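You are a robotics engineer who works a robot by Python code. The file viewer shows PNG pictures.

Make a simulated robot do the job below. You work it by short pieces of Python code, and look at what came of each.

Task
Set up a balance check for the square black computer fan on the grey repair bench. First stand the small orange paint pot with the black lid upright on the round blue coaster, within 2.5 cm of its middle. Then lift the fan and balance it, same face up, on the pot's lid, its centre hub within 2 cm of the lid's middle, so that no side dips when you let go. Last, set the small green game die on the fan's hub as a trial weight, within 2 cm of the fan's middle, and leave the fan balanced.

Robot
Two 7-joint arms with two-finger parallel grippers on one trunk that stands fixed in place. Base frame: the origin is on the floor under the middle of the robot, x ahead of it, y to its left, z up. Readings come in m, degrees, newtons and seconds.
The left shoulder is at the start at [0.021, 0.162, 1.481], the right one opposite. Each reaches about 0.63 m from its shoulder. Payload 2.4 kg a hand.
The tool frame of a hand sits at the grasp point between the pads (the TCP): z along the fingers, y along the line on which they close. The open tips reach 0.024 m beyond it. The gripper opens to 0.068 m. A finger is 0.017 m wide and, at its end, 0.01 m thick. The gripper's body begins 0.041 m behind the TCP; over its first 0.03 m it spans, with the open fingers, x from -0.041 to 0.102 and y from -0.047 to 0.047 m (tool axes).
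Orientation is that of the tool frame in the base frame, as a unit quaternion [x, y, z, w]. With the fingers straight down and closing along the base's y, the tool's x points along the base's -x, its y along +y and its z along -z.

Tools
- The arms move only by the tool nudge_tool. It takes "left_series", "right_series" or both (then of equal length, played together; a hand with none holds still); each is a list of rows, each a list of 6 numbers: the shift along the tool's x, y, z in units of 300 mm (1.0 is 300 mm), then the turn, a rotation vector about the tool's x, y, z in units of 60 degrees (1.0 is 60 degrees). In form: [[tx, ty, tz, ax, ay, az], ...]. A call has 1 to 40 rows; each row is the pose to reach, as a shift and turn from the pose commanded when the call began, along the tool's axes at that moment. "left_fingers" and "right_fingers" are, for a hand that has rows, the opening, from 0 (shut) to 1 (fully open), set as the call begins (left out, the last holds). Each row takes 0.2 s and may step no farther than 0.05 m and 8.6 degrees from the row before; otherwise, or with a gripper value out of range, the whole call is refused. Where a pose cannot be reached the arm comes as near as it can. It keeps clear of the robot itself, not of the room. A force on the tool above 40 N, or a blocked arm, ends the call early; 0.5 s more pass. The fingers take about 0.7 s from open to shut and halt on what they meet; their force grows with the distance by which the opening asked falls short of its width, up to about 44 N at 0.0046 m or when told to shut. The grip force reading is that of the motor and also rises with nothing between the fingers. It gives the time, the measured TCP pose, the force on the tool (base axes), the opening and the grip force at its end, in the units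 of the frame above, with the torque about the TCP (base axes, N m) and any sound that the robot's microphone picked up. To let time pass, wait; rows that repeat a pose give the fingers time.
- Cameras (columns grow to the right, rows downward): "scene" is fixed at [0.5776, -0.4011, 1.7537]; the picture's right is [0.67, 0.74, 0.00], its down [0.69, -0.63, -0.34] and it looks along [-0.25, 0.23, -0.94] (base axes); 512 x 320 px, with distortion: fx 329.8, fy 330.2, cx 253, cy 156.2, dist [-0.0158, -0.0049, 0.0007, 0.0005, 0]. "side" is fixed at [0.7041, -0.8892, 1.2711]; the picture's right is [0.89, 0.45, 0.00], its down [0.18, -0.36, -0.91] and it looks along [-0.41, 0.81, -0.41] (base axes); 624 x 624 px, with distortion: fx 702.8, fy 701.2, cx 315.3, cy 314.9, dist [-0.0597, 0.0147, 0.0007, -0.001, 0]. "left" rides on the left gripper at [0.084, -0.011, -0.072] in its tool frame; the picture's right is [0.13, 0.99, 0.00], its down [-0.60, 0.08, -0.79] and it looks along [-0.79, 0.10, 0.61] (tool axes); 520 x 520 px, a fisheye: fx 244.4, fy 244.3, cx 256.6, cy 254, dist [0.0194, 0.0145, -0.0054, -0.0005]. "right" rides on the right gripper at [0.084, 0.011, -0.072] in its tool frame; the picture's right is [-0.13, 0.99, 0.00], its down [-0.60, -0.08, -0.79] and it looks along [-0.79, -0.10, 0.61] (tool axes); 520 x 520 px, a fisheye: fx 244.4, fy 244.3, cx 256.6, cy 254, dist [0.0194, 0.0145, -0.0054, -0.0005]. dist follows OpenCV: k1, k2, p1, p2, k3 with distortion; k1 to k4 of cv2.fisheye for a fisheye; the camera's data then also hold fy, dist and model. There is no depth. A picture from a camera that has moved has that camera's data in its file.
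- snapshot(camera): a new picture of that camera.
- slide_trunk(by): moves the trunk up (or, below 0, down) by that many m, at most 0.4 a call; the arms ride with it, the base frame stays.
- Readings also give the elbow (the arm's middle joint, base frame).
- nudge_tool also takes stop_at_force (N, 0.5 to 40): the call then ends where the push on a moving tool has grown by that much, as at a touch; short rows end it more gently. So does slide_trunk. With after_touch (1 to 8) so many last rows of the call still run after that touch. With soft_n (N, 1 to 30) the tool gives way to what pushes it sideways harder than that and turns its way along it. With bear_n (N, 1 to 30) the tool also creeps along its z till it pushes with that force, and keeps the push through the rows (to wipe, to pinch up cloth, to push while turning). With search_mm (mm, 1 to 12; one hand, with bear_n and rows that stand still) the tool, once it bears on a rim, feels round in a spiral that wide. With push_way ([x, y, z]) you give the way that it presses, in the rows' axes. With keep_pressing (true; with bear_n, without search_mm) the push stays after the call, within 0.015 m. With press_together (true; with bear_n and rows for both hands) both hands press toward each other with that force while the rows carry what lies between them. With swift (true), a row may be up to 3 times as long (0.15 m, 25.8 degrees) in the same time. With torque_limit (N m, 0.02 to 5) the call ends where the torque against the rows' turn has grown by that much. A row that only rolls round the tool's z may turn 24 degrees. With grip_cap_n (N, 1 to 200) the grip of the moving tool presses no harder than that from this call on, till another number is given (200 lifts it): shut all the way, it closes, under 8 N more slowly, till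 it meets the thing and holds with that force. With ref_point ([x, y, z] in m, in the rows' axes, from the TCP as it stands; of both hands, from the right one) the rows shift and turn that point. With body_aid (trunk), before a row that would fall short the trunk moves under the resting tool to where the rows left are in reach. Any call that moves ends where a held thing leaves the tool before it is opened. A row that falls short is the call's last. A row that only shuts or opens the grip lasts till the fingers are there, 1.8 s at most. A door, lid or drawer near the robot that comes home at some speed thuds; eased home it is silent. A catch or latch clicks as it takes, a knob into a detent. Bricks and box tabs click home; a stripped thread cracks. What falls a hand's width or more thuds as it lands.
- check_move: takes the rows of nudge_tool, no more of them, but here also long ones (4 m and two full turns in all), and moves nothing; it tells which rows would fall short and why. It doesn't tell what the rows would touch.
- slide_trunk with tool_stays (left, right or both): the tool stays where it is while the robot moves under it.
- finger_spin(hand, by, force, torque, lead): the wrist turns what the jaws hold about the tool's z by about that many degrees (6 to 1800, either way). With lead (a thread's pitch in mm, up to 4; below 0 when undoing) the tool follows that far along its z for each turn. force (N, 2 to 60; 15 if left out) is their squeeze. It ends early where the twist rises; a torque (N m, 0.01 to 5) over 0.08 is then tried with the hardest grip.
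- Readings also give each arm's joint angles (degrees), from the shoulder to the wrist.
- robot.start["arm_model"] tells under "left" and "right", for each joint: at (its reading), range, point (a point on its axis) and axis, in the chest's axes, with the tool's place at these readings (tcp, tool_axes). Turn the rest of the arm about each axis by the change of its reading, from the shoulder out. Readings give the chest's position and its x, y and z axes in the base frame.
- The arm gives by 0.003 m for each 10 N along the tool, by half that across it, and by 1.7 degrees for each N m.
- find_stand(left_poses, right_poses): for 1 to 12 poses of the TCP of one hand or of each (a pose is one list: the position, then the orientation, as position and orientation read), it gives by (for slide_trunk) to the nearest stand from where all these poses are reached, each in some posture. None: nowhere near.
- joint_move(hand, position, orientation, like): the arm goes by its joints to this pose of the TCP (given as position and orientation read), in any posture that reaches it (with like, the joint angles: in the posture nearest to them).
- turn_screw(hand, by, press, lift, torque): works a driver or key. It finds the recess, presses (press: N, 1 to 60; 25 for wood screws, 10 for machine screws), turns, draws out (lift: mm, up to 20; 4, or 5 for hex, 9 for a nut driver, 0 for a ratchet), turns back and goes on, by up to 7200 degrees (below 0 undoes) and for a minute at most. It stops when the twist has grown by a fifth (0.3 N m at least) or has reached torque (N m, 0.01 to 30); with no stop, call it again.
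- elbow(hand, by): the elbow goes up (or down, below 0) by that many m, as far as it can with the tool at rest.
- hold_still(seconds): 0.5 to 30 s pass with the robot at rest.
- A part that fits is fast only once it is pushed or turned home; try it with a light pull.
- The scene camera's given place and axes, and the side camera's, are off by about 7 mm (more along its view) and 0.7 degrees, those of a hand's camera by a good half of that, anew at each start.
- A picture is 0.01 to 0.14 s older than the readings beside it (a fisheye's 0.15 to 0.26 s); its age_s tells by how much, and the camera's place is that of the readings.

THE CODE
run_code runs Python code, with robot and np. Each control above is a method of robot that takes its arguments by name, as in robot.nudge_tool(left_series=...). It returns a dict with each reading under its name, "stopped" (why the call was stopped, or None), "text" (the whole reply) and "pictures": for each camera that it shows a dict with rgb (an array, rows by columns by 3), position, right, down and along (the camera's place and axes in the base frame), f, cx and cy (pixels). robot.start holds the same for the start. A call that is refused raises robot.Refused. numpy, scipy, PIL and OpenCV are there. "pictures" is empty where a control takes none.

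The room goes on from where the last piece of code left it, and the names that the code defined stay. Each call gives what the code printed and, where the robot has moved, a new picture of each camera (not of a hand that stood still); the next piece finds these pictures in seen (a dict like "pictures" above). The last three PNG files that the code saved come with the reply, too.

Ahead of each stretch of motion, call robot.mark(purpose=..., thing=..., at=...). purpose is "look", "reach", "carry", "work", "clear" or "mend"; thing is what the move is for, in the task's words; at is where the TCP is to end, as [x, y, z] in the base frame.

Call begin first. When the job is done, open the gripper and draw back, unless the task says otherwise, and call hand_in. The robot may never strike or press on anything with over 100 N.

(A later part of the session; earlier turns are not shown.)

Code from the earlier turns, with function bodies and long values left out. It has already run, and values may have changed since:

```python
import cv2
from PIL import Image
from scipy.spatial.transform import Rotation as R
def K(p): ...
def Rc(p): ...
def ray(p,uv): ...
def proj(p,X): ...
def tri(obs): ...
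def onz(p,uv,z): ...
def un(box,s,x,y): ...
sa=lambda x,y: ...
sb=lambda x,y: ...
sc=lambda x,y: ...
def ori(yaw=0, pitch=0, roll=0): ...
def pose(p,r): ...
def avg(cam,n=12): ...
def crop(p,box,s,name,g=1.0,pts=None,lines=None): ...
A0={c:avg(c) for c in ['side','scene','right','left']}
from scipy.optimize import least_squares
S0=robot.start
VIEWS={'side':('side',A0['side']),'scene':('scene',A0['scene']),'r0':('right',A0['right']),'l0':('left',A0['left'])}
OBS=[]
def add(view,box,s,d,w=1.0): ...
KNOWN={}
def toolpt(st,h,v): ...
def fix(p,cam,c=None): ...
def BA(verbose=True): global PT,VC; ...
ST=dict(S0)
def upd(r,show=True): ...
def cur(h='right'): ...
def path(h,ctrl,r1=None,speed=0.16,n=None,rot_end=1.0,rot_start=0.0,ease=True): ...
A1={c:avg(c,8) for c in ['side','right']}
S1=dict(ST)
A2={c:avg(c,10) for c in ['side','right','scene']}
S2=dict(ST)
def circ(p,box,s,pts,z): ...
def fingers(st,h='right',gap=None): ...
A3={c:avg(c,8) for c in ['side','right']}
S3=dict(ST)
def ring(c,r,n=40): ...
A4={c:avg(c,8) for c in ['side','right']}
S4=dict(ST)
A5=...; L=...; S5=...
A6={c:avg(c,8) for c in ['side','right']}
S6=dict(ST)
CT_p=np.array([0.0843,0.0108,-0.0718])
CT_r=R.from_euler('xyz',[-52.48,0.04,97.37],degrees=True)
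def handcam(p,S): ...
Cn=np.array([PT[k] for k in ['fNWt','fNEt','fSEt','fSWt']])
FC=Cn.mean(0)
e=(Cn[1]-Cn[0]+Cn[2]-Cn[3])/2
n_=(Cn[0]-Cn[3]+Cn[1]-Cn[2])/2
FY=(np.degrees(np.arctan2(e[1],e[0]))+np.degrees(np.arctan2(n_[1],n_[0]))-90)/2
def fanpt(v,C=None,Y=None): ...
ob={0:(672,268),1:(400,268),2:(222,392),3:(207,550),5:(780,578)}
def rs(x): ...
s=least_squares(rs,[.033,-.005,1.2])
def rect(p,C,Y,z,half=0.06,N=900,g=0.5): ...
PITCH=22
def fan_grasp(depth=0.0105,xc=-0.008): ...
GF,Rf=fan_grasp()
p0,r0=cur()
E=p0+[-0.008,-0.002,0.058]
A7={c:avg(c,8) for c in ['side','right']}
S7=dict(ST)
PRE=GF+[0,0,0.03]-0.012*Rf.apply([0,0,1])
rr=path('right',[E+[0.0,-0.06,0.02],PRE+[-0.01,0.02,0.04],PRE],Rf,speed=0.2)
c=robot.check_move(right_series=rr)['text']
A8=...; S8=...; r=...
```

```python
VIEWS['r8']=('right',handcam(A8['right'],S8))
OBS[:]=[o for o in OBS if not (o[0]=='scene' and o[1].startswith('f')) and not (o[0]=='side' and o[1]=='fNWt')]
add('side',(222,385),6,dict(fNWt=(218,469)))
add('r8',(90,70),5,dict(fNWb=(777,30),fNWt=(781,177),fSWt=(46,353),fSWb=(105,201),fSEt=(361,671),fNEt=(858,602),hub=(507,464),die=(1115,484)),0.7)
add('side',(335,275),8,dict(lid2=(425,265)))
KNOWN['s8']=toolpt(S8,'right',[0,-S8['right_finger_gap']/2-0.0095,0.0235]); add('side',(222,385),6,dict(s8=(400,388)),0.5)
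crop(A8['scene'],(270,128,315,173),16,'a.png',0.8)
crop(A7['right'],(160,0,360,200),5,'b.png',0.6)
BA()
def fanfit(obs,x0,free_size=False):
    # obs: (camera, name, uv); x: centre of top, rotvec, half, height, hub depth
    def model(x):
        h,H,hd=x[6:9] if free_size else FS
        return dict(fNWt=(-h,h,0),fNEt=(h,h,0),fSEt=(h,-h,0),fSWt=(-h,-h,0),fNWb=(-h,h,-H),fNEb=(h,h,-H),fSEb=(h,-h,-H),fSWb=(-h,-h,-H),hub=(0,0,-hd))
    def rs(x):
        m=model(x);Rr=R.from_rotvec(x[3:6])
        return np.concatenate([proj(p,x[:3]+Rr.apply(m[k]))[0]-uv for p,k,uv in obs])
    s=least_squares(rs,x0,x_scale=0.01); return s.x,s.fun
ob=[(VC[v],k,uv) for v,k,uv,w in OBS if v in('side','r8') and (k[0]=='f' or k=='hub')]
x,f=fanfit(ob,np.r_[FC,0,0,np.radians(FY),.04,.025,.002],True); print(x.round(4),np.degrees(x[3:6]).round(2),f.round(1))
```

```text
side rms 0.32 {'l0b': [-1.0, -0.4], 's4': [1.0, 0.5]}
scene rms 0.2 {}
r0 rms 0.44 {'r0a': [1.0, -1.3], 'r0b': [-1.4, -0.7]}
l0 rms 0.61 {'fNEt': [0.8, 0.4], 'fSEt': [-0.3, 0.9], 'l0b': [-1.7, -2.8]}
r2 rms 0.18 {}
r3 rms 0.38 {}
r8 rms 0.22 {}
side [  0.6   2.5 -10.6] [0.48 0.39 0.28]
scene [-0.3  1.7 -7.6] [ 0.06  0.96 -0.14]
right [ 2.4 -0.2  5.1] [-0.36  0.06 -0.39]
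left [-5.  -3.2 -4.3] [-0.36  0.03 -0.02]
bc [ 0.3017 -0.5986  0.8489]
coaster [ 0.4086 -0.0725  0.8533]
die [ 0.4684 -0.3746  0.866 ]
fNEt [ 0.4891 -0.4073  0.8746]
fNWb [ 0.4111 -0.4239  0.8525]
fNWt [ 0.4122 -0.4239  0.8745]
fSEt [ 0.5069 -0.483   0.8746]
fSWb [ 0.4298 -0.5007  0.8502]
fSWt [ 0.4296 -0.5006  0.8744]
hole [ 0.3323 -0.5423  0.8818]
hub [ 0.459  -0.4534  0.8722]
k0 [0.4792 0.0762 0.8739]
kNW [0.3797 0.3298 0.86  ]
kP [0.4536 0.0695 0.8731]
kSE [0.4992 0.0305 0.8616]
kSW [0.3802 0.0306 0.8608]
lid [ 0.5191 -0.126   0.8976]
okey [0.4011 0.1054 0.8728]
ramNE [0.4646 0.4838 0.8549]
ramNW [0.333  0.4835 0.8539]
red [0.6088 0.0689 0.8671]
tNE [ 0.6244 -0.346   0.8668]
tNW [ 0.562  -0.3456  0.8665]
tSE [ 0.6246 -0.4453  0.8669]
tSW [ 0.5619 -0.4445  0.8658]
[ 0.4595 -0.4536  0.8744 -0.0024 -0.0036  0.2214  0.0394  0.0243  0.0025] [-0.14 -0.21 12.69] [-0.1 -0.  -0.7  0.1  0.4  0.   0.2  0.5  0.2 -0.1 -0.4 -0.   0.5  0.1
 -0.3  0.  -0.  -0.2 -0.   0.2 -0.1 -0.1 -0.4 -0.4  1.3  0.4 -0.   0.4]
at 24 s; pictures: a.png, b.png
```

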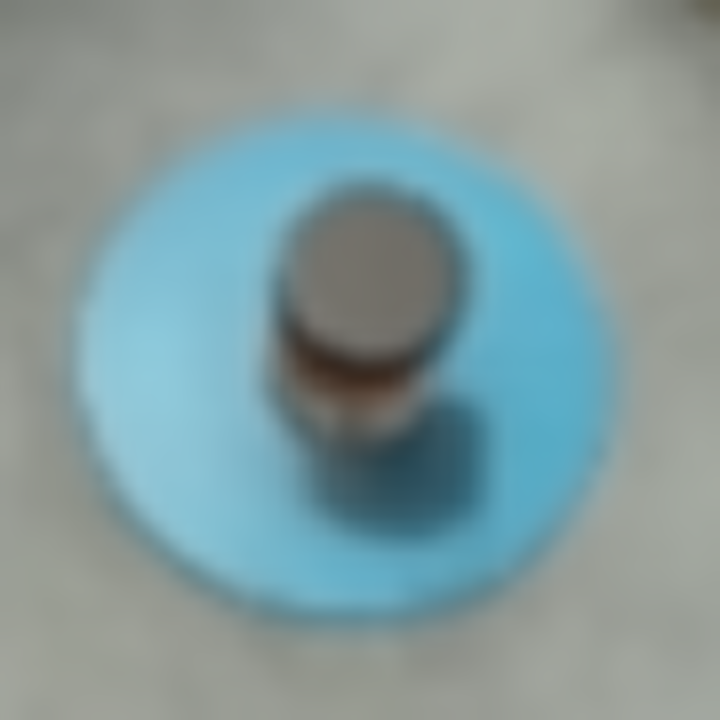

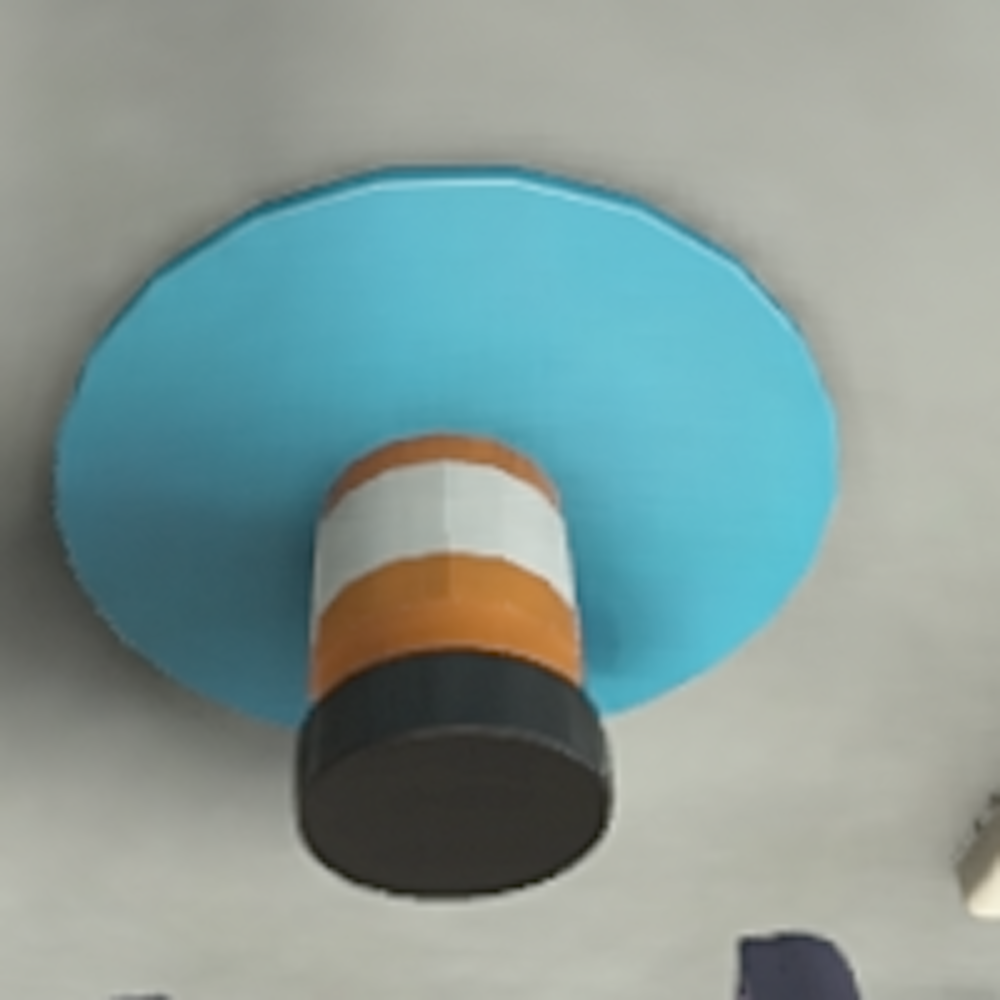

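```python
FC=x[:3].copy();FY=12.7;FS=x[6:9].copy()
VIEWS['r7']=('right',handcam(A7['right'],S7)); q=fix(VIEWS['r7'][1],'right')
lp=[(300,810),(340,757),(450,728),(560,750),(608,800),(570,866),(455,899),(340,870)]
c,rad,sd=circ(q,(160,0),5,lp,0.9006); print(c,rad,sd); OBS.append(('r7','lid2',proj(q,c)[0],0.6))
add('scene',(270,128),16,dict(lid2=(374,270)))
print(tri([(VC['side'],un((335,275),8,425,265)),(VC['scene'],un((270,128),16,374,270)),(q,proj(q,c)[0])]))
GF,Rf=fan_grasp(0.0115,-0.008); GF=GF+R.from_euler('z',FY,degrees=True).apply([0,0.0005,0]); print(GF)
rr=path('right',[GF+[0,0,0.015],GF],Rf,n=10,ease=False)
r=upd(robot.nudge_tool(right_series=rr,stop_at_force=2.5))
A9={c:avg(c,12) for c in ['side','right']}; S9=dict(ST)
crop(fix(handcam(A9['right'],S9),'right'),(70,110,330,290),5,'a.png',0.5)
crop(fix(A9['side'],'side'),(222,415,362,560),6,'b.png',0.55)
```

```text
[ 0.41240697 -0.07475754  0.9006    ] 0.017221916276330705 0.00032397488430634894
(array([ 0.4089, -0.0748,  0.9024]), [0.0006, 0.0006, 0.0005])
[ 0.44228556 -0.41849858  0.88838251]
time: 26.7
left_position: [0.1893, 0.2002, 0.7492]
left_orientation: [0.0, 1.0, 0.001, -0.001]
left_wrist_force: [0.6, 0.2, -0.3]
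left_moment: [0.01, -0.03, -0.01]
left_finger_gap: 0.0679
left_grip_force: 0.1
left_joint angles: [-15.1, 49.3, -14.9, 137.7, 35.8, -94.7, 42.5]
left_elbow: [0.0094, 0.34, 0.919]
right_position: [0.4424, -0.417, 0.9004]
right_orientation: [-0.11, 0.975, 0.023, 0.19]
right_wrist_force: [0.8, 0.1, 1.0]
right_moment: [0.01, -0.01, -0.02]
right_finger_gap: 0.0118
right_grip_force: 0.4
right_joint angles: [67.0, 63.5, -45.3, 59.9, 78.7, -77.6, -23.3]
right_elbow: [0.1664, -0.3657, 1.0317]
right joints allow a turn about the tool's z of: [200.0, -150.0]
trunk travel left (down, up): [-0.294, 0.556]
chest position: [0.0341, -0.0017, 1.0812]
chest axes: [[0.9926, 0.0001, -0.1217], [0.0, 1.0, 0.0009], [0.1217, -0.0009, 0.9926]]
stopped in row 9 (right hand): the force on the tool changed by as much as was asked; the commanded pose now lies on the row's line, as far along as the tool got
at 27 s; pictures: scene, right, side, a.png, b.png
```

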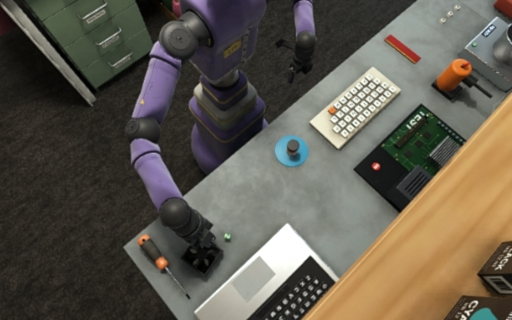

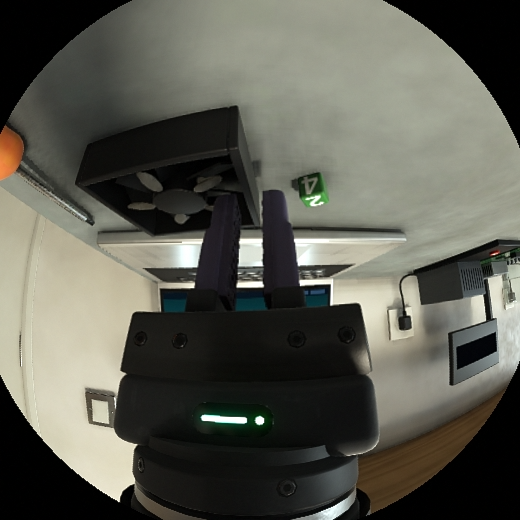

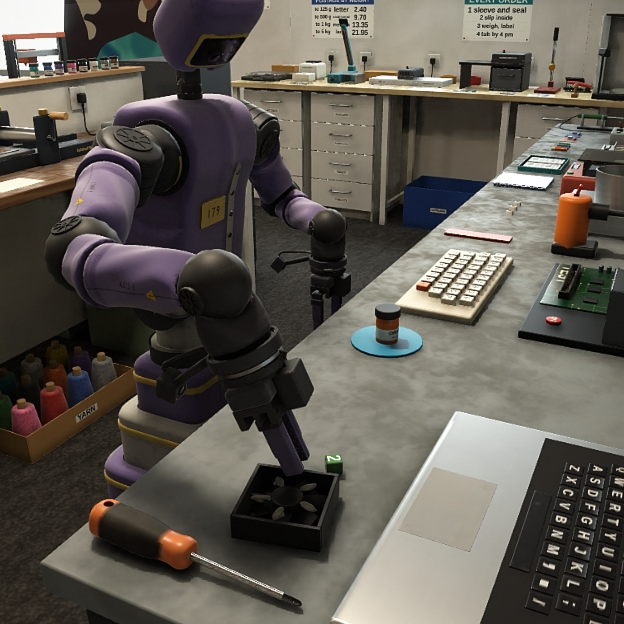

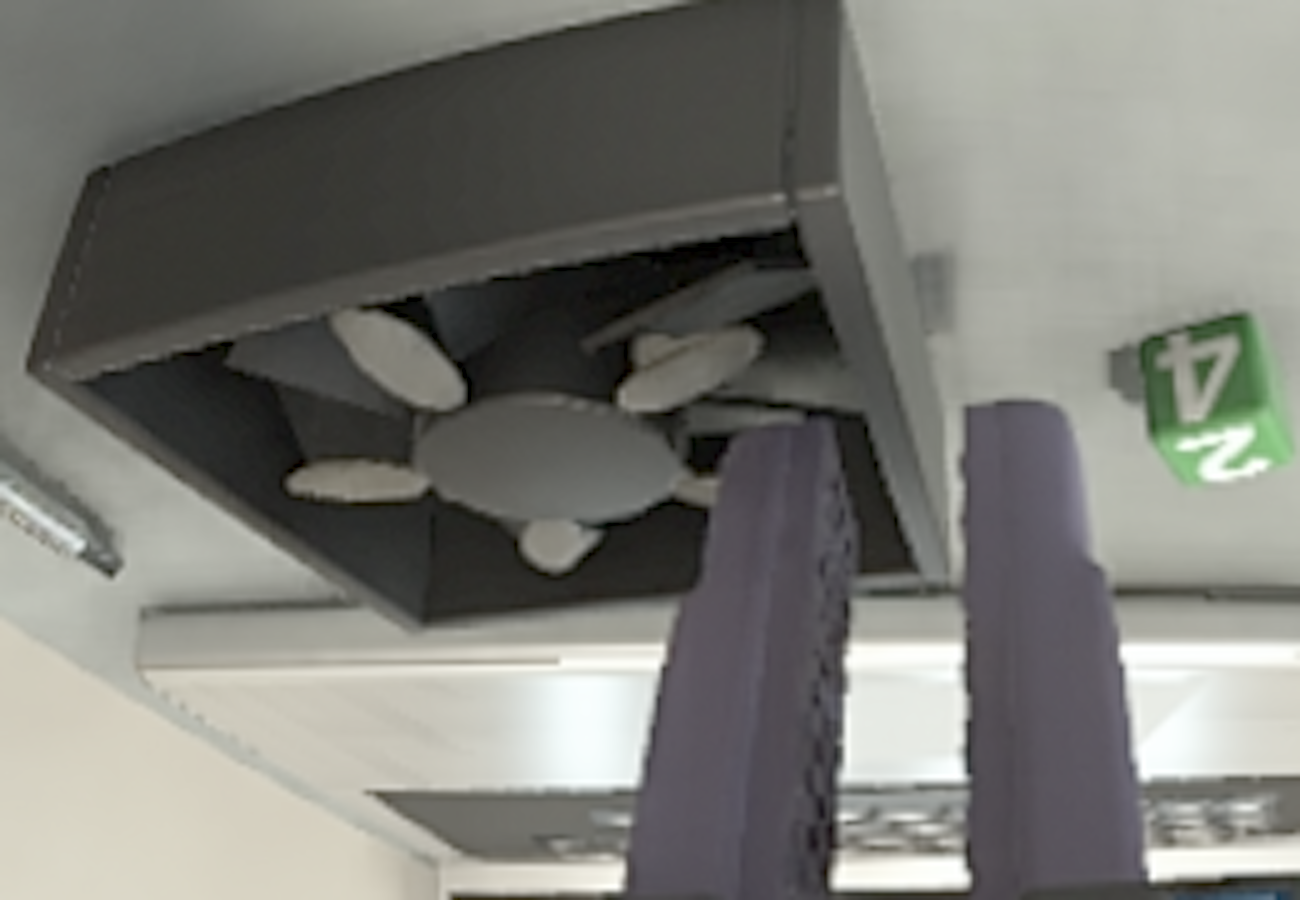

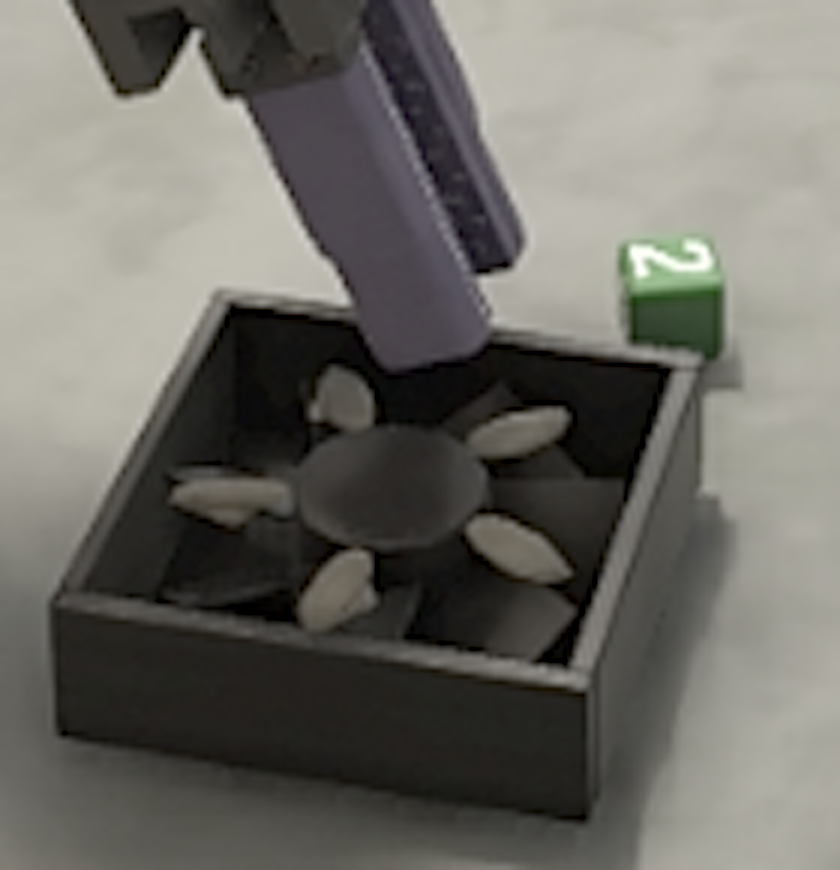

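```python
print('tip z',toolpt(S9,'right',[.0085,0,.024]))
# bench edge from the side picture and the first hand picture
def edge_x(p,ys,z=0.850,lo=0.285,hi=0.315):
    out=[]
    g=p['f32'].mean(2).astype(np.float32)
    for y in ys:
        xs=np.linspace(lo,hi,121);pr=0
        for dy in np.linspace(-.008,.008,9):
            m=proj(p,np.c_[xs,np.full(121,y+dy),np.full(121,z)]).astype(np.float32)
            pr=pr+cv2.remap(g,m[None,:,0],m[None,:,1],cv2.INTER_CUBIC)[0]
        d=np.convolve(np.gradient(pr),np.ones(5),'same'); out.append(round(float(xs[np.argmax(d)]),4))
    return out
ys=[-.48,-.44,-.40,-.36,-.30,-.2,-.1]
for v in ['side','scene','r0']: print(v,edge_x(VC[v],ys))
print('behind', onz(VC['scene'],(100,88),0), onz(VC['side'],(5,205),0.9), onz(VC['side'],(255,322),0.0))
def hor(yaw,camleft,pitch=0):
    z=np.array([1.,0,0]); x_=np.array([0,1.,0])*(1 if camleft else -1)
    return R.from_euler('z',yaw,degrees=True)*R.from_euler('y',pitch,degrees=True)*R.from_matrix(np.array([x_,np.cross(z,x_),z]).T)
def rows(seq,h='right'):
    p0,r0=cur(h)
    return [[float(v) for v in np.r_[r0.inv().apply(np.array(p)-p0)/0.3,np.degrees((r0.inv()*r).as_rotvec())/60]] for p,r in seq]
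for ye in (-0.42,-0.38,-0.34):
  for cl in (True,False):
    seq=[((0.467,-0.451,0.899),ori(-5,30)),((0.327,ye,0.899),ori(-17.7,30)),((0.30,ye,0.93),ori(-17.7,30)),((0.235,ye,0.89),hor(0,cl)),((0.235,ye,0.862),hor(0,cl)),((0.272,ye,0.862),hor(0,cl)),((0.272,ye,0.92),hor(0,cl)),((0.372,-0.105,0.93),hor(40,cl)),((0.372,-0.105,0.913),hor(40,cl)),((0.34,-0.132,0.913),hor(40,cl)),((0.40,-0.3,0.96),ori(10,35)),((0.461,-0.376,0.878),ori(12,25))]
    print(ye,cl,robot.check_move(right_series=rows(seq))['text'])
```

```text
tip z [ 0.44349616 -0.41666915  0.874965  ]
side [0.302, 0.302, 0.3017, 0.3017, 0.3017, 0.3015, 0.3013]
scene [0.3007, 0.3007, 0.3003, 0.3, 0.3, 0.3, 0.3003]
r0 [0.2907, 0.2907, 0.3, 0.3, 0.2893, 0.2997, 0.29]
behind [-0.83164671 -0.3417818   0.        ] [-0.51278559  0.09414367  0.9       ] [-0.78764319  1.51540212  0.        ]
-0.42 True every row is in reach
-0.42 False every row is in reach
-0.38 True every row is in reach
-0.38 False every row is in reach
-0.34 True every row is in reach
-0.34 False right hand would fall short: row 4, 5, 6, 7, 8 (row 4: joint 4 at its end (1 is at the shoulder); short by 0.062 m and 92.0 degrees; another posture of the arm reaches the last pose; with body_aid the robot looks for a place from which the rows are in reach)
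at 27 s; pictures: scene, side
```

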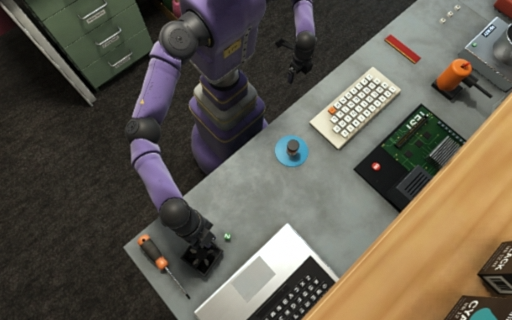

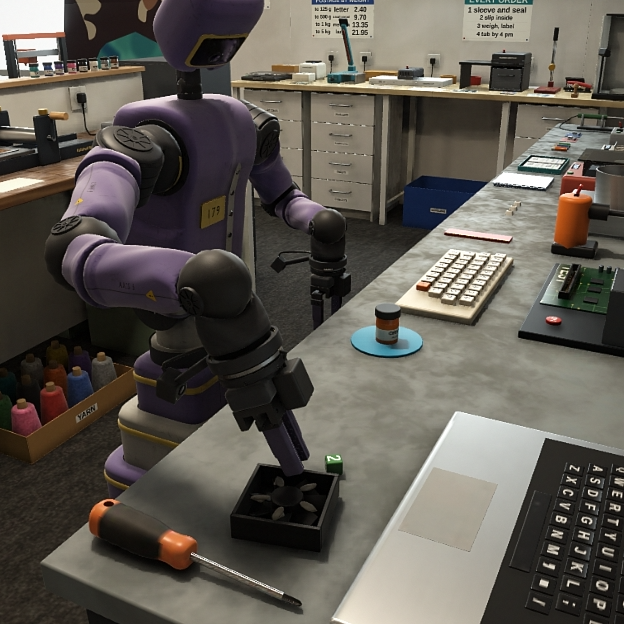

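```python
Rd=ori(-5,30)
low=fanpt([0.012,0,0]); low[2]=0.875+0.003
D0=low-Rd.apply([0.0085,0,0.024]); print(D0)
p0,r0=cur()
rr=path('right',[p0+[0,0,0.012],D0+[0,0,0.012],D0],Rd,n=7)
c=robot.check_move(right_series=rr)['text']; print(len(rr),c)
if c.startswith('every'):
    robot.mark(purpose="reach",thing="square black computer fan",at=D0.tolist())
    r=upd(robot.nudge_tool(right_series=rr,right_fingers=1.0))
    A10={c:avg(c,8) for c in ['side','right']}; S10=dict(ST)
    h=FS[0];FL=[[fanpt(v) for v in [(-h,-h,0),(0,-h,0),(h,-h,0),(h,0,0),(h,h,0),(0,h,0),(-h,h,0),(-h,0,0),(-h,-h,0)]]]
    crop(fix(handcam(A10['right'],S10),'right'),(110,100,390,290),4,'a.png',0.5,lines=FL)
    crop(fix(A10['side'],'side'),(222,415,362,560),6,'b.png',0.55,lines=FL)
```

```text
[ 0.46661163 -0.45052375  0.90303461]
7 every row is in reach
time: 28.5
left_position: [0.1892, 0.2001, 0.7493]
left_orientation: [0.0, 1.0, 0.001, -0.001]
left_wrist_force: [0.1, -0.1, -0.4]
left_moment: [0.0, 0.01, 0.0]
left_finger_gap: 0.0679
left_grip_force: 0.1
left_joint angles: [-15.2, 49.3, -14.9, 137.7, 35.8, -94.7, 42.5]
left_elbow: [0.0094, 0.34, 0.919]
right_position: [0.4663, -0.4519, 0.9036]
right_orientation: [0.043, 0.965, -0.012, 0.26]
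right_wrist_force: [0.3, 0.0, -0.8]
right_moment: [0.0, -0.01, 0.02]
right_finger_gap: 0.0677
right_grip_force: 0.1
right_joint angles: [67.7, 61.0, -43.6, 53.1, 72.1, -67.4, -10.7]
right_elbow: [0.1718, -0.3646, 1.0291]
right joints allow a turn about the tool's z of: [190.0, -160.0]
trunk travel left (down, up): [-0.294, 0.556]
chest position: [0.0342, -0.0018, 1.0812]
chest axes: [[0.9926, 0.0001, -0.1217], [0.0, 1.0, 0.001], [0.1217, -0.001, 0.9926]]
at 29 s; pictures: scene, right, side, a.png, b.png
```

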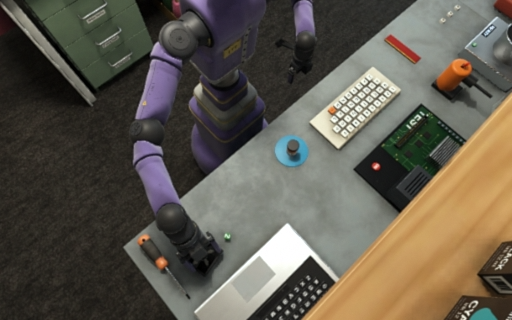

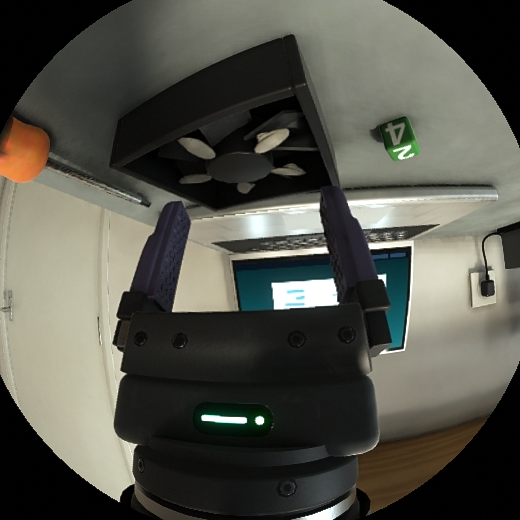

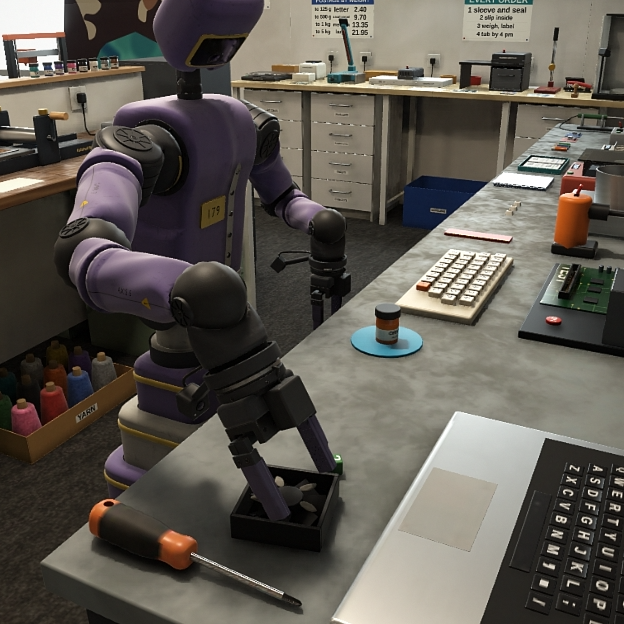

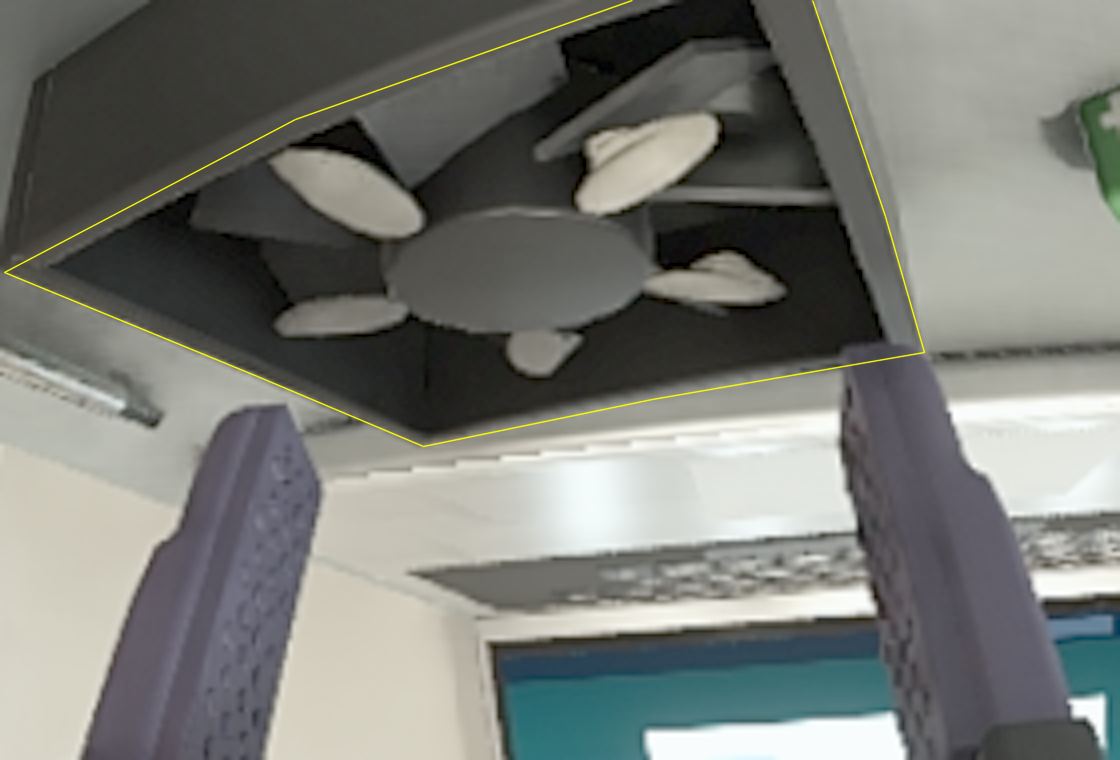

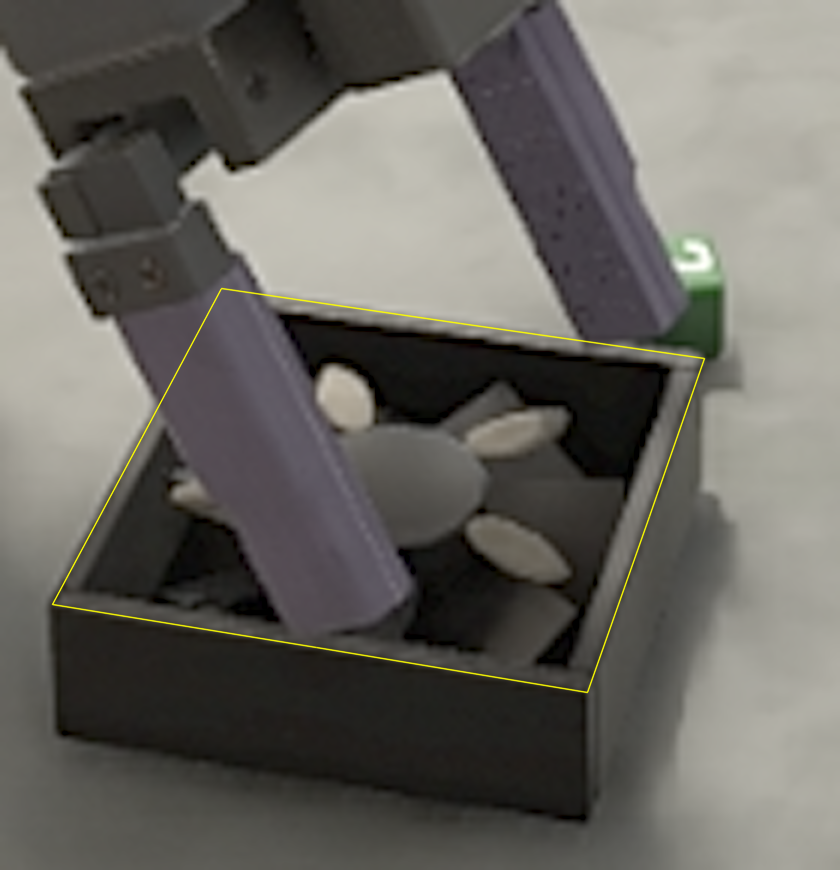

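```python
p0,r0=cur(); dn=[float(v) for v in r0.inv().apply([0,0,-1])]
seq=[(p0+[0,0,-0.001],r0)]*4
for u in (0.1,0.3,0.55,0.8,1.0): seq.append((p0+[-0.03*u,0.002*u,-0.001],R.from_euler('z',-2.5*u,degrees=True)*r0))
robot.mark(purpose="work",thing="square black computer fan",at=[0.327,-0.42,0.899])
r=upd(robot.nudge_tool(right_series=rows(seq),bear_n=6,push_way=dn,keep_pressing=True))
A11={c:avg(c,6) for c in ['side','right']}; S11=dict(ST)
crop(fix(A11['side'],'side'),(182,405,362,560),5,'b.png',0.55,lines=FL)
```

```text
time: 30.8
left_position: [0.1891, 0.2006, 0.7492]
left_orientation: [0.0, 1.0, 0.001, -0.001]
left_wrist_force: [0.1, 0.6, 0.4]
left_moment: [0.02, -0.01, 0.03]
left_finger_gap: 0.0679
left_grip_force: 0.1
left_joint angles: [-15.0, 49.2, -14.9, 137.6, 35.8, -94.8, 42.4]
left_elbow: [0.0144, 0.3371, 0.9207]
right_position: [0.4363, -0.4482, 0.8985]
right_orientation: [0.062, 0.963, -0.017, 0.263]
right_wrist_force: [2.7, -0.7, 6.8]
right_still pressing with: 6
right_moment: [0.05, -0.1, -0.03]
right_finger_gap: 0.0677
right_grip_force: 0.1
right_joint angles: [57.2, 70.7, -42.1, 68.7, 75.3, -63.9, -0.5]
right_elbow: [0.1358, -0.3831, 1.0294]
right joints allow a turn about the tool's z of: [170.0, -170.0]
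trunk travel left (down, up): [-0.294, 0.556]
chest position: [0.0328, 0.0006, 1.0805]
chest axes: [[0.9927, 0.0, -0.1209], [0.0, 1.0, 0.0004], [0.1209, -0.0003, 0.9927]]
at 31 s; pictures: scene, right, side, b.png
```

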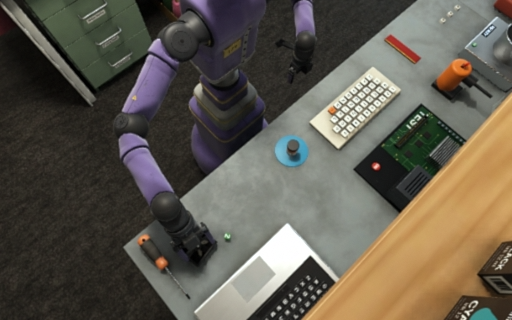

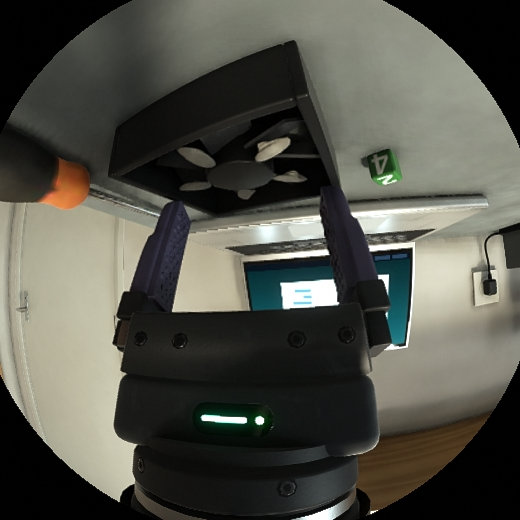

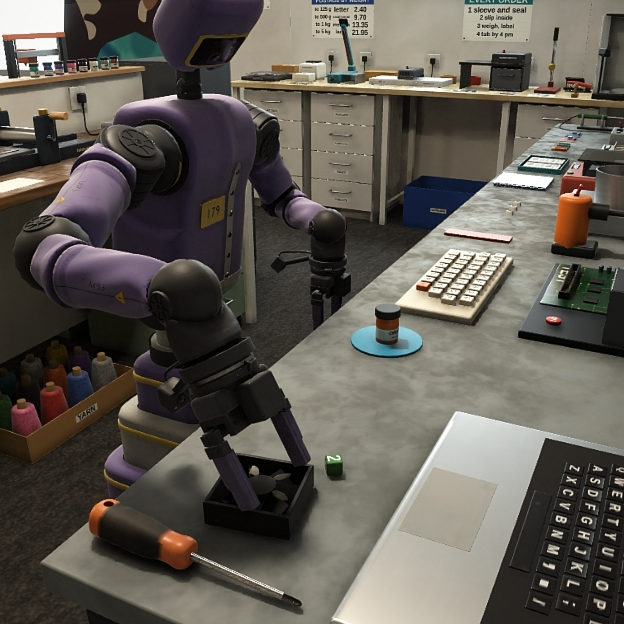

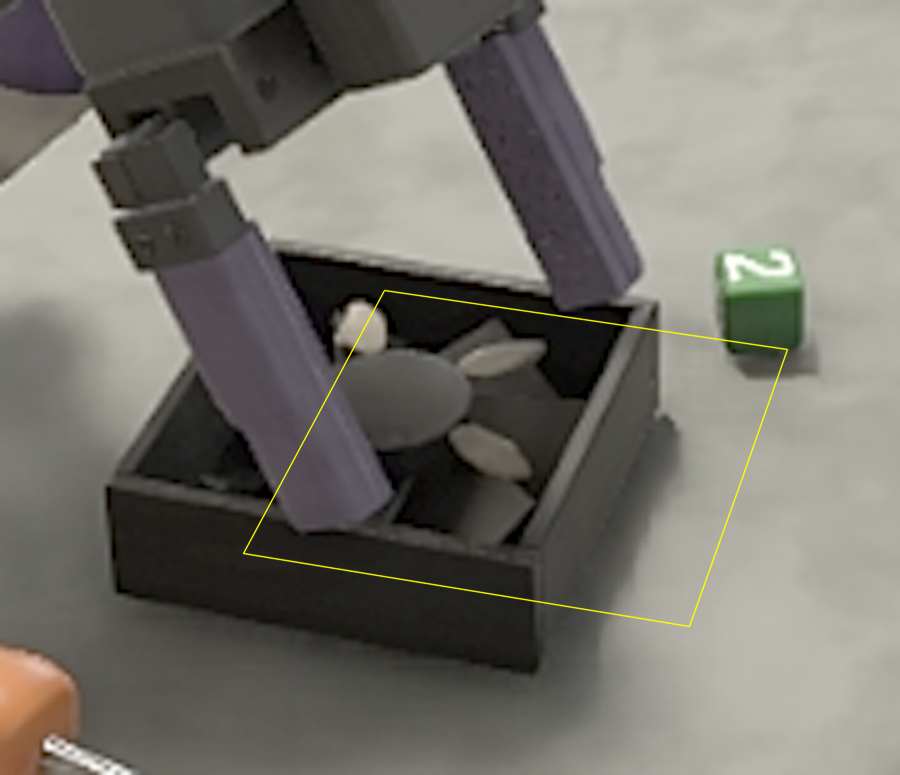

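```python
def fobs(p,box,s,d): return [(p,k,np.array(un(box,s,*u))) for k,u in d.items()]
x,f=fanfit(fobs(VC['side'],(182,405),5,dict(fSWt=(104,481),fSWb=(116,593),fSEt=(539,562),fSEb=(538,675),fNEt=(661,301),hub=(398,396))),np.r_[FC-[.03,0,0],0,0,.18])
print(x[:3],np.degrees(x[3:]),f.round(1))
C=np.mean([onz(VC['side'],un((182,405),5,*u),0.8744) for u in [(104,481),(661,301)]],0); print(C)
yaw=np.degrees(x[5]); Cg=np.array([0.3192,-0.42,C[2]])
p0,r0=cur(); dn=[float(v) for v in r0.inv().apply([0,0,-1])]
seq=[];n=14
for i in range(1,n+1):
    u=i/n;u=3*u*u-2*u**3; Rz=R.from_euler('z',-yaw*u,degrees=True)
    seq.append((C+(Cg-C)*u+Rz.apply(p0-C),Rz*r0))
rr=rows(seq); c=robot.check_move(right_series=rr)['text']; print(c,seq[-1][0])
if c.startswith('every') and abs(yaw-10)<2.5 and abs(C[0]-0.43)<0.004:
    r=upd(robot.nudge_tool(right_series=rr,bear_n=5,push_way=dn))
    A12={c:avg(c,8) for c in ['side','right']}; S12=dict(ST)
    crop(fix(A12['side'],'side'),(122,370,282,510),6,'b.png',0.55)
```

```text
[ 0.43335628 -0.45489854  0.87968206] [-0.77970222  0.15200526 11.03878404] [ 0.4  0.  -0.3 -0.2 -0.2 -0.   0.3 -0.   0.3 -0.2 -0.5  0.5]
[ 0.42936655 -0.44930811  0.8744    ]
every row is in reach [ 0.32621734 -0.42023996  0.8985    ]
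time: 34.0
left_position: [0.1892, 0.2006, 0.7492]
left_orientation: [0.0, 1.0, 0.001, -0.001]
left_wrist_force: [0.0, 0.2, 0.0]
left_moment: [-0.01, 0.0, -0.01]
left_finger_gap: 0.0679
left_grip_force: 0.1
left_joint angles: [-14.8, 49.2, -15.0, 137.5, 35.9, -94.8, 42.4]
left_elbow: [0.0134, 0.3397, 0.9189]
right_position: [0.3262, -0.4204, 0.8998]
right_orientation: [0.158, 0.951, -0.045, 0.26]
right_wrist_force: [1.2, 0.5, 4.3]
right_moment: [0.04, -0.07, 0.03]
right_finger_gap: 0.0677
right_grip_force: 0.1
right_joint angles: [39.9, 106.2, -53.5, 111.3, 75.3, -41.5, 40.1]
right_elbow: [0.0349, -0.398, 1.1257]
right joints allow a turn about the tool's z of: [130.0, -360.0]
trunk travel left (down, up): [-0.294, 0.556]
chest position: [0.0323, 0.0005, 1.0805]
chest axes: [[0.9927, 0.0001, -0.1205], [0.0, 1.0, 0.0004], [0.1205, -0.0004, 0.9927]]
at 34 s; pictures: scene, right, side, b.png
```

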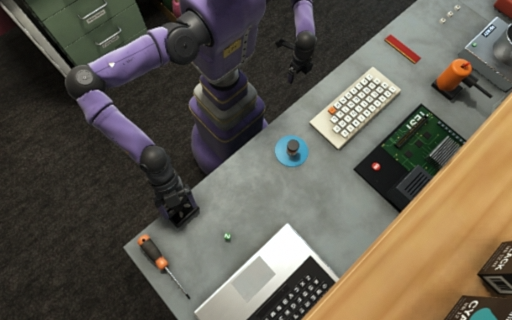

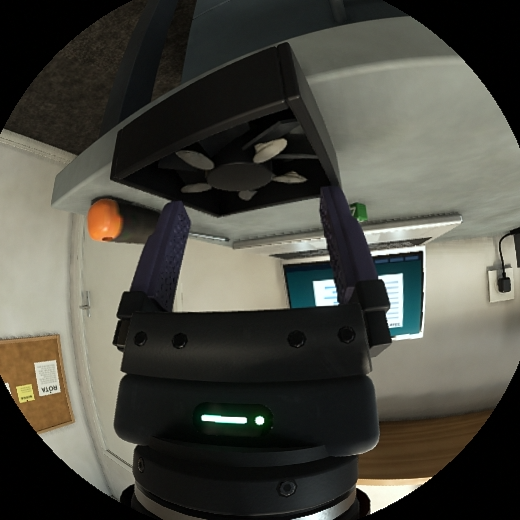

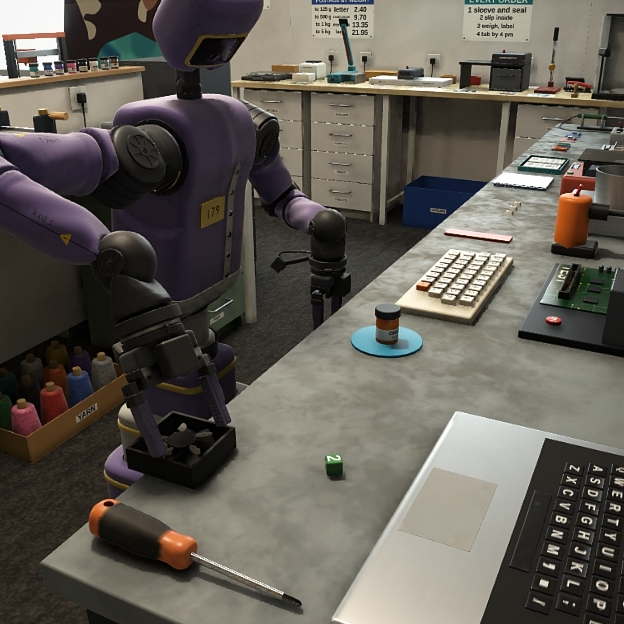

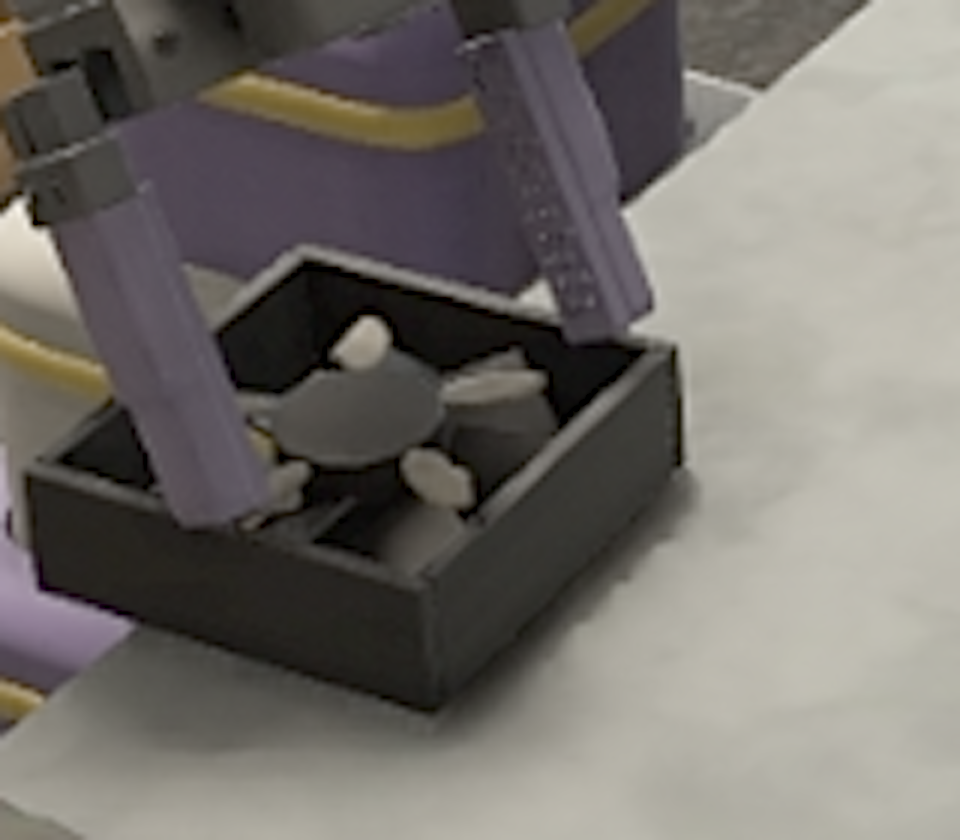

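```python
def fanflat(obs,z,x0):
    h,H,hd=FS
    m=dict(fNWt=(-h,h,0),fNEt=(h,h,0),fSEt=(h,-h,0),fSWt=(-h,-h,0),fNWb=(-h,h,-H),fNEb=(h,h,-H),fSEb=(h,-h,-H),fSWb=(-h,-h,-H),hub=(0,0,-hd))
    s=least_squares(lambda x:np.concatenate([proj(p,np.r_[x[:2],z]+R.from_euler('z',x[2]).apply(m[k]))[0]-uv for p,k,uv in obs]),x0,x_scale=.01)
    return np.r_[s.x[:2],z],np.degrees(s.x[2]),s.fun.round(1)
ob=fobs(VC['side'],(122,370),6,dict(fSWt=(20,470),fSWb=(39,588),fSEt=(422,590),fSEb=(434,713),fNEt=(680,344),fNEb=(686,462),fNWt=(301,243),hub=(357,415)))
C,Y,f=fanflat(ob,0.874,[.32,-.42,0]);print(C,Y,f)
q=fix(handcam(A12['right'],S12),'right')
ob2=[(q,'fNWb',np.array([289,42])),(q,'fSWt',np.array([110,180])),(q,'fSWb',np.array([118,131])),(q,'hub',np.array([238.5,178])),(q,'fSEt',np.array([218,217.5]))]
x,f=fanfit(ob+ob2,np.r_[C,0,0,0]);print(x[:3],np.degrees(x[3:]),f.round(1))
print('edge at S wall',onz(VC['side'],un((122,370),6,136,623),0.8497))
FC2=x[:3].copy();FY2=np.degrees(x[5])
def handpts(gap):
    g=gap/2;L=[]
    for s in(-1,1):
        for z in np.linspace(-.041,.024,8):
            for xx in(-.0085,.0085):
                L+= [(xx,s*g,z),(xx,s*(g+.013),z)]
    for xx in(-.041,0,.03):
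        for yy in(-.047,0,.047):
            for z in(-.041,-.07,-.11,-.166,-.2): L.append((xx,yy,z))
    for yy in(-.008,.03):
        L+=[(.095,yy,-.058),(.115,yy,-.075),(.075,yy,-.08)]
    return np.array(L)
def boxd(Pn,lo,hi): return np.linalg.norm(np.maximum(0,np.maximum(np.array(lo)-Pn,Pn-np.array(hi))),axis=1).min()
def clear(rr,gap,boxes):
    p0,r0=cur();H=handpts(gap);out={k:[] for k in boxes}
    for row in rr:
        p=p0+r0.apply(np.array(row[:3])*.3);r=r0*R.from_rotvec(np.radians(np.array(row[3:])*60))
        W=p+r.apply(H)
        for k,(lo,hi) in boxes.items(): out[k].append(int(1000*boxd(W,lo,hi)))
    for k in out: print(k,out[k])
BX={'bench':((.30,-.6,0),(1,2,.851)),'fan':(FC2-[.04,.04,.025],FC2+[.04,.04,0]),'driver':((.315,-.57,.85),(.43,-.515,.885))}
Rh=hor(FY2,True)
GH=fanpt([-FS[0]+0.016-0.024,0,-FS[1]/2],FC2,FY2);print(GH)
PRE=GH-0.04*Rh.apply([0,0,1])
p0,r0=cur()
rr=path('right',[p0+[0,0,0.025],[0.235,PRE[1],0.925],PRE],Rh,n=24,rot_start=0.1)
clear(rr,.068,BX); print(robot.check_move(right_series=rr)['text'])
d=np.diff(np.array([[0]*6]+rr),axis=0);print((np.linalg.norm(d[:,3:],axis=1)*60).max())
```

```text
[ 0.31946897 -0.42041067  0.874     ] 1.5475085425107806 [ 0.5 -0.2  0.1  0.2 -0.1 -0.1 -0.2  0.2 -0.4 -0.1 -0.3 -0.3  0.1  0.
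  0.3  0.3]
[ 0.32004181 -0.4211558   0.87473561] [ 0.2032324  -0.15584572  1.16367866] [ 0.4 -0.3  0.1  0.1 -0.5 -0.  -0.5  0.2 -0.3 -0.2 -0.1 -0.4  0.4 -0.2
  0.2  0.2 -0.6  0.2 -0.3 -0.2  0.1  0.   1.2  0.  -0.2 -0.2]
edge at S wall [ 0.30165001 -0.46087727  0.8497    ]
[ 0.27269173 -0.42211761  0.86260562]
bench [24, 26, 29, 34, 37, 38, 37, 37, 37, 38, 41, 43, 44, 45, 46, 45, 45, 45, 45, 44, 44, 43, 43, 43]
fan [0, 2, 6, 10, 14, 15, 14, 12, 10, 8, 11, 12, 16, 18, 21, 23, 25, 25, 25, 27, 28, 30, 31, 31]
driver [43, 43, 44, 44, 45, 46, 48, 50, 54, 59, 65, 72, 78, 84, 89, 93, 96, 98, 100, 101, 102, 103, 103, 102]
every row is in reach
6.6975982128379
at 34 s; pictures: scene, side
```

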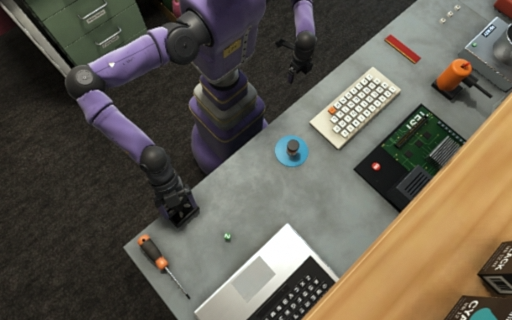

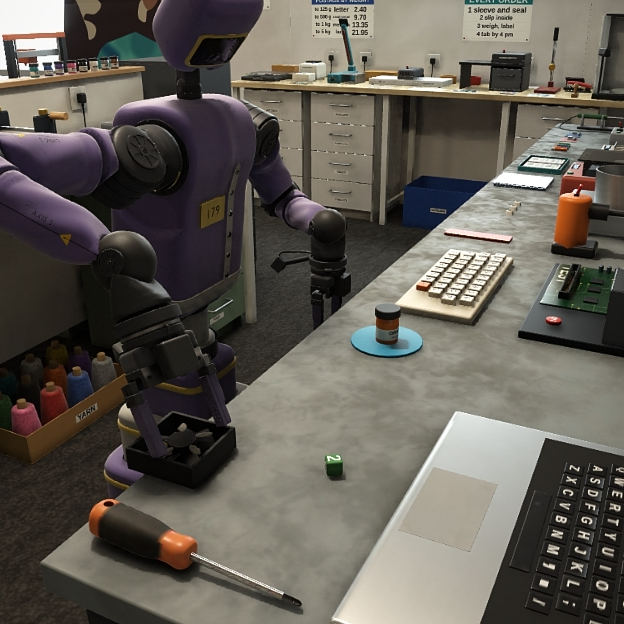

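```python
rr=path('right',[p0+[0,0,0.038],[0.232,PRE[1],0.938],PRE],Rh,n=23,rot_start=0.12)
clear(rr,.068,BX); c=robot.check_move(right_series=rr)['text'];print(c)
if c.startswith('every'):
    robot.mark(purpose="reach",thing="square black computer fan",at=GH.tolist())
    r=upd(robot.nudge_tool(right_series=rr))
    A13={c:avg(c,8) for c in ['side','right']}; S13=dict(ST)
    def fanlines(C,Rr):
        h,H,_=FS;L=[]
        sq=[(-h,-h),(h,-h),(h,h),(-h,h),(-h,-h)]
        for z in(0,-H):
            L.append([C+Rr.apply([a[0]+(b[0]-a[0])*t,a[1]+(b[1]-a[1])*t,z]) for a,b in zip(sq[:-1],sq[1:]) for t in np.linspace(0,1,8)])
        return L
    FL=fanlines(FC2,R.from_euler('z',FY2,degrees=True))
    crop(fix(handcam(A13['right'],S13),'right'),(130,40,390,320),4,'a.png',0.5,lines=FL+fingers(S13))
    crop(fix(A13['side'],'side'),(22,350,262,520),5,'b.png',0.55,lines=FL+fingers(S13))
```

```text
bench [24, 27, 31, 37, 43, 46, 48, 48, 49, 50, 52, 54, 53, 51, 50, 48, 47, 46, 45, 44, 43, 43, 43]
fan [0, 3, 7, 13, 19, 23, 24, 24, 22, 20, 21, 23, 24, 24, 25, 26, 26, 26, 26, 28, 29, 30, 31]
driver [43, 43, 44, 45, 47, 49, 51, 54, 58, 63, 70, 77, 84, 89, 93, 96, 98, 100, 101, 102, 103, 103, 102]
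every row is in reach
time: 41.3
left_position: [0.1891, 0.2002, 0.7493]
left_orientation: [0.0, 1.0, 0.001, -0.001]
left_wrist_force: [-0.3, 0.6, -0.7]
left_moment: [-0.01, 0.03, 0.0]
left_finger_gap: 0.0679
left_grip_force: 0.0
left_joint angles: [-14.8, 49.2, -15.0, 137.4, 35.9, -94.9, 42.4]
left_elbow: [0.0134, 0.3397, 0.9189]
right_position: [0.2332, -0.424, 0.8604]
right_orientation: [0.497, 0.508, 0.502, 0.493]
right_wrist_force: [0.5, 0.7, -0.8]
right_moment: [0.02, -0.03, 0.0]
right_finger_gap: 0.0677
right_grip_force: 0.1
right_joint angles: [29.2, 97.9, -105.6, 98.1, 86.7, 82.6, 89.6]
right_elbow: [0.0372, -0.404, 1.084]
right joints allow a turn about the tool's z of: [80.0, -260.0]
trunk travel left (down, up): [-0.294, 0.556]
chest position: [0.0313, -0.0006, 1.0811]
chest axes: [[0.9927, 0.0001, -0.1202], [0.0, 1.0, 0.0011], [0.1202, -0.0011, 0.9927]]
at 41 s; pictures: scene, right, side, a.png, b.png
```

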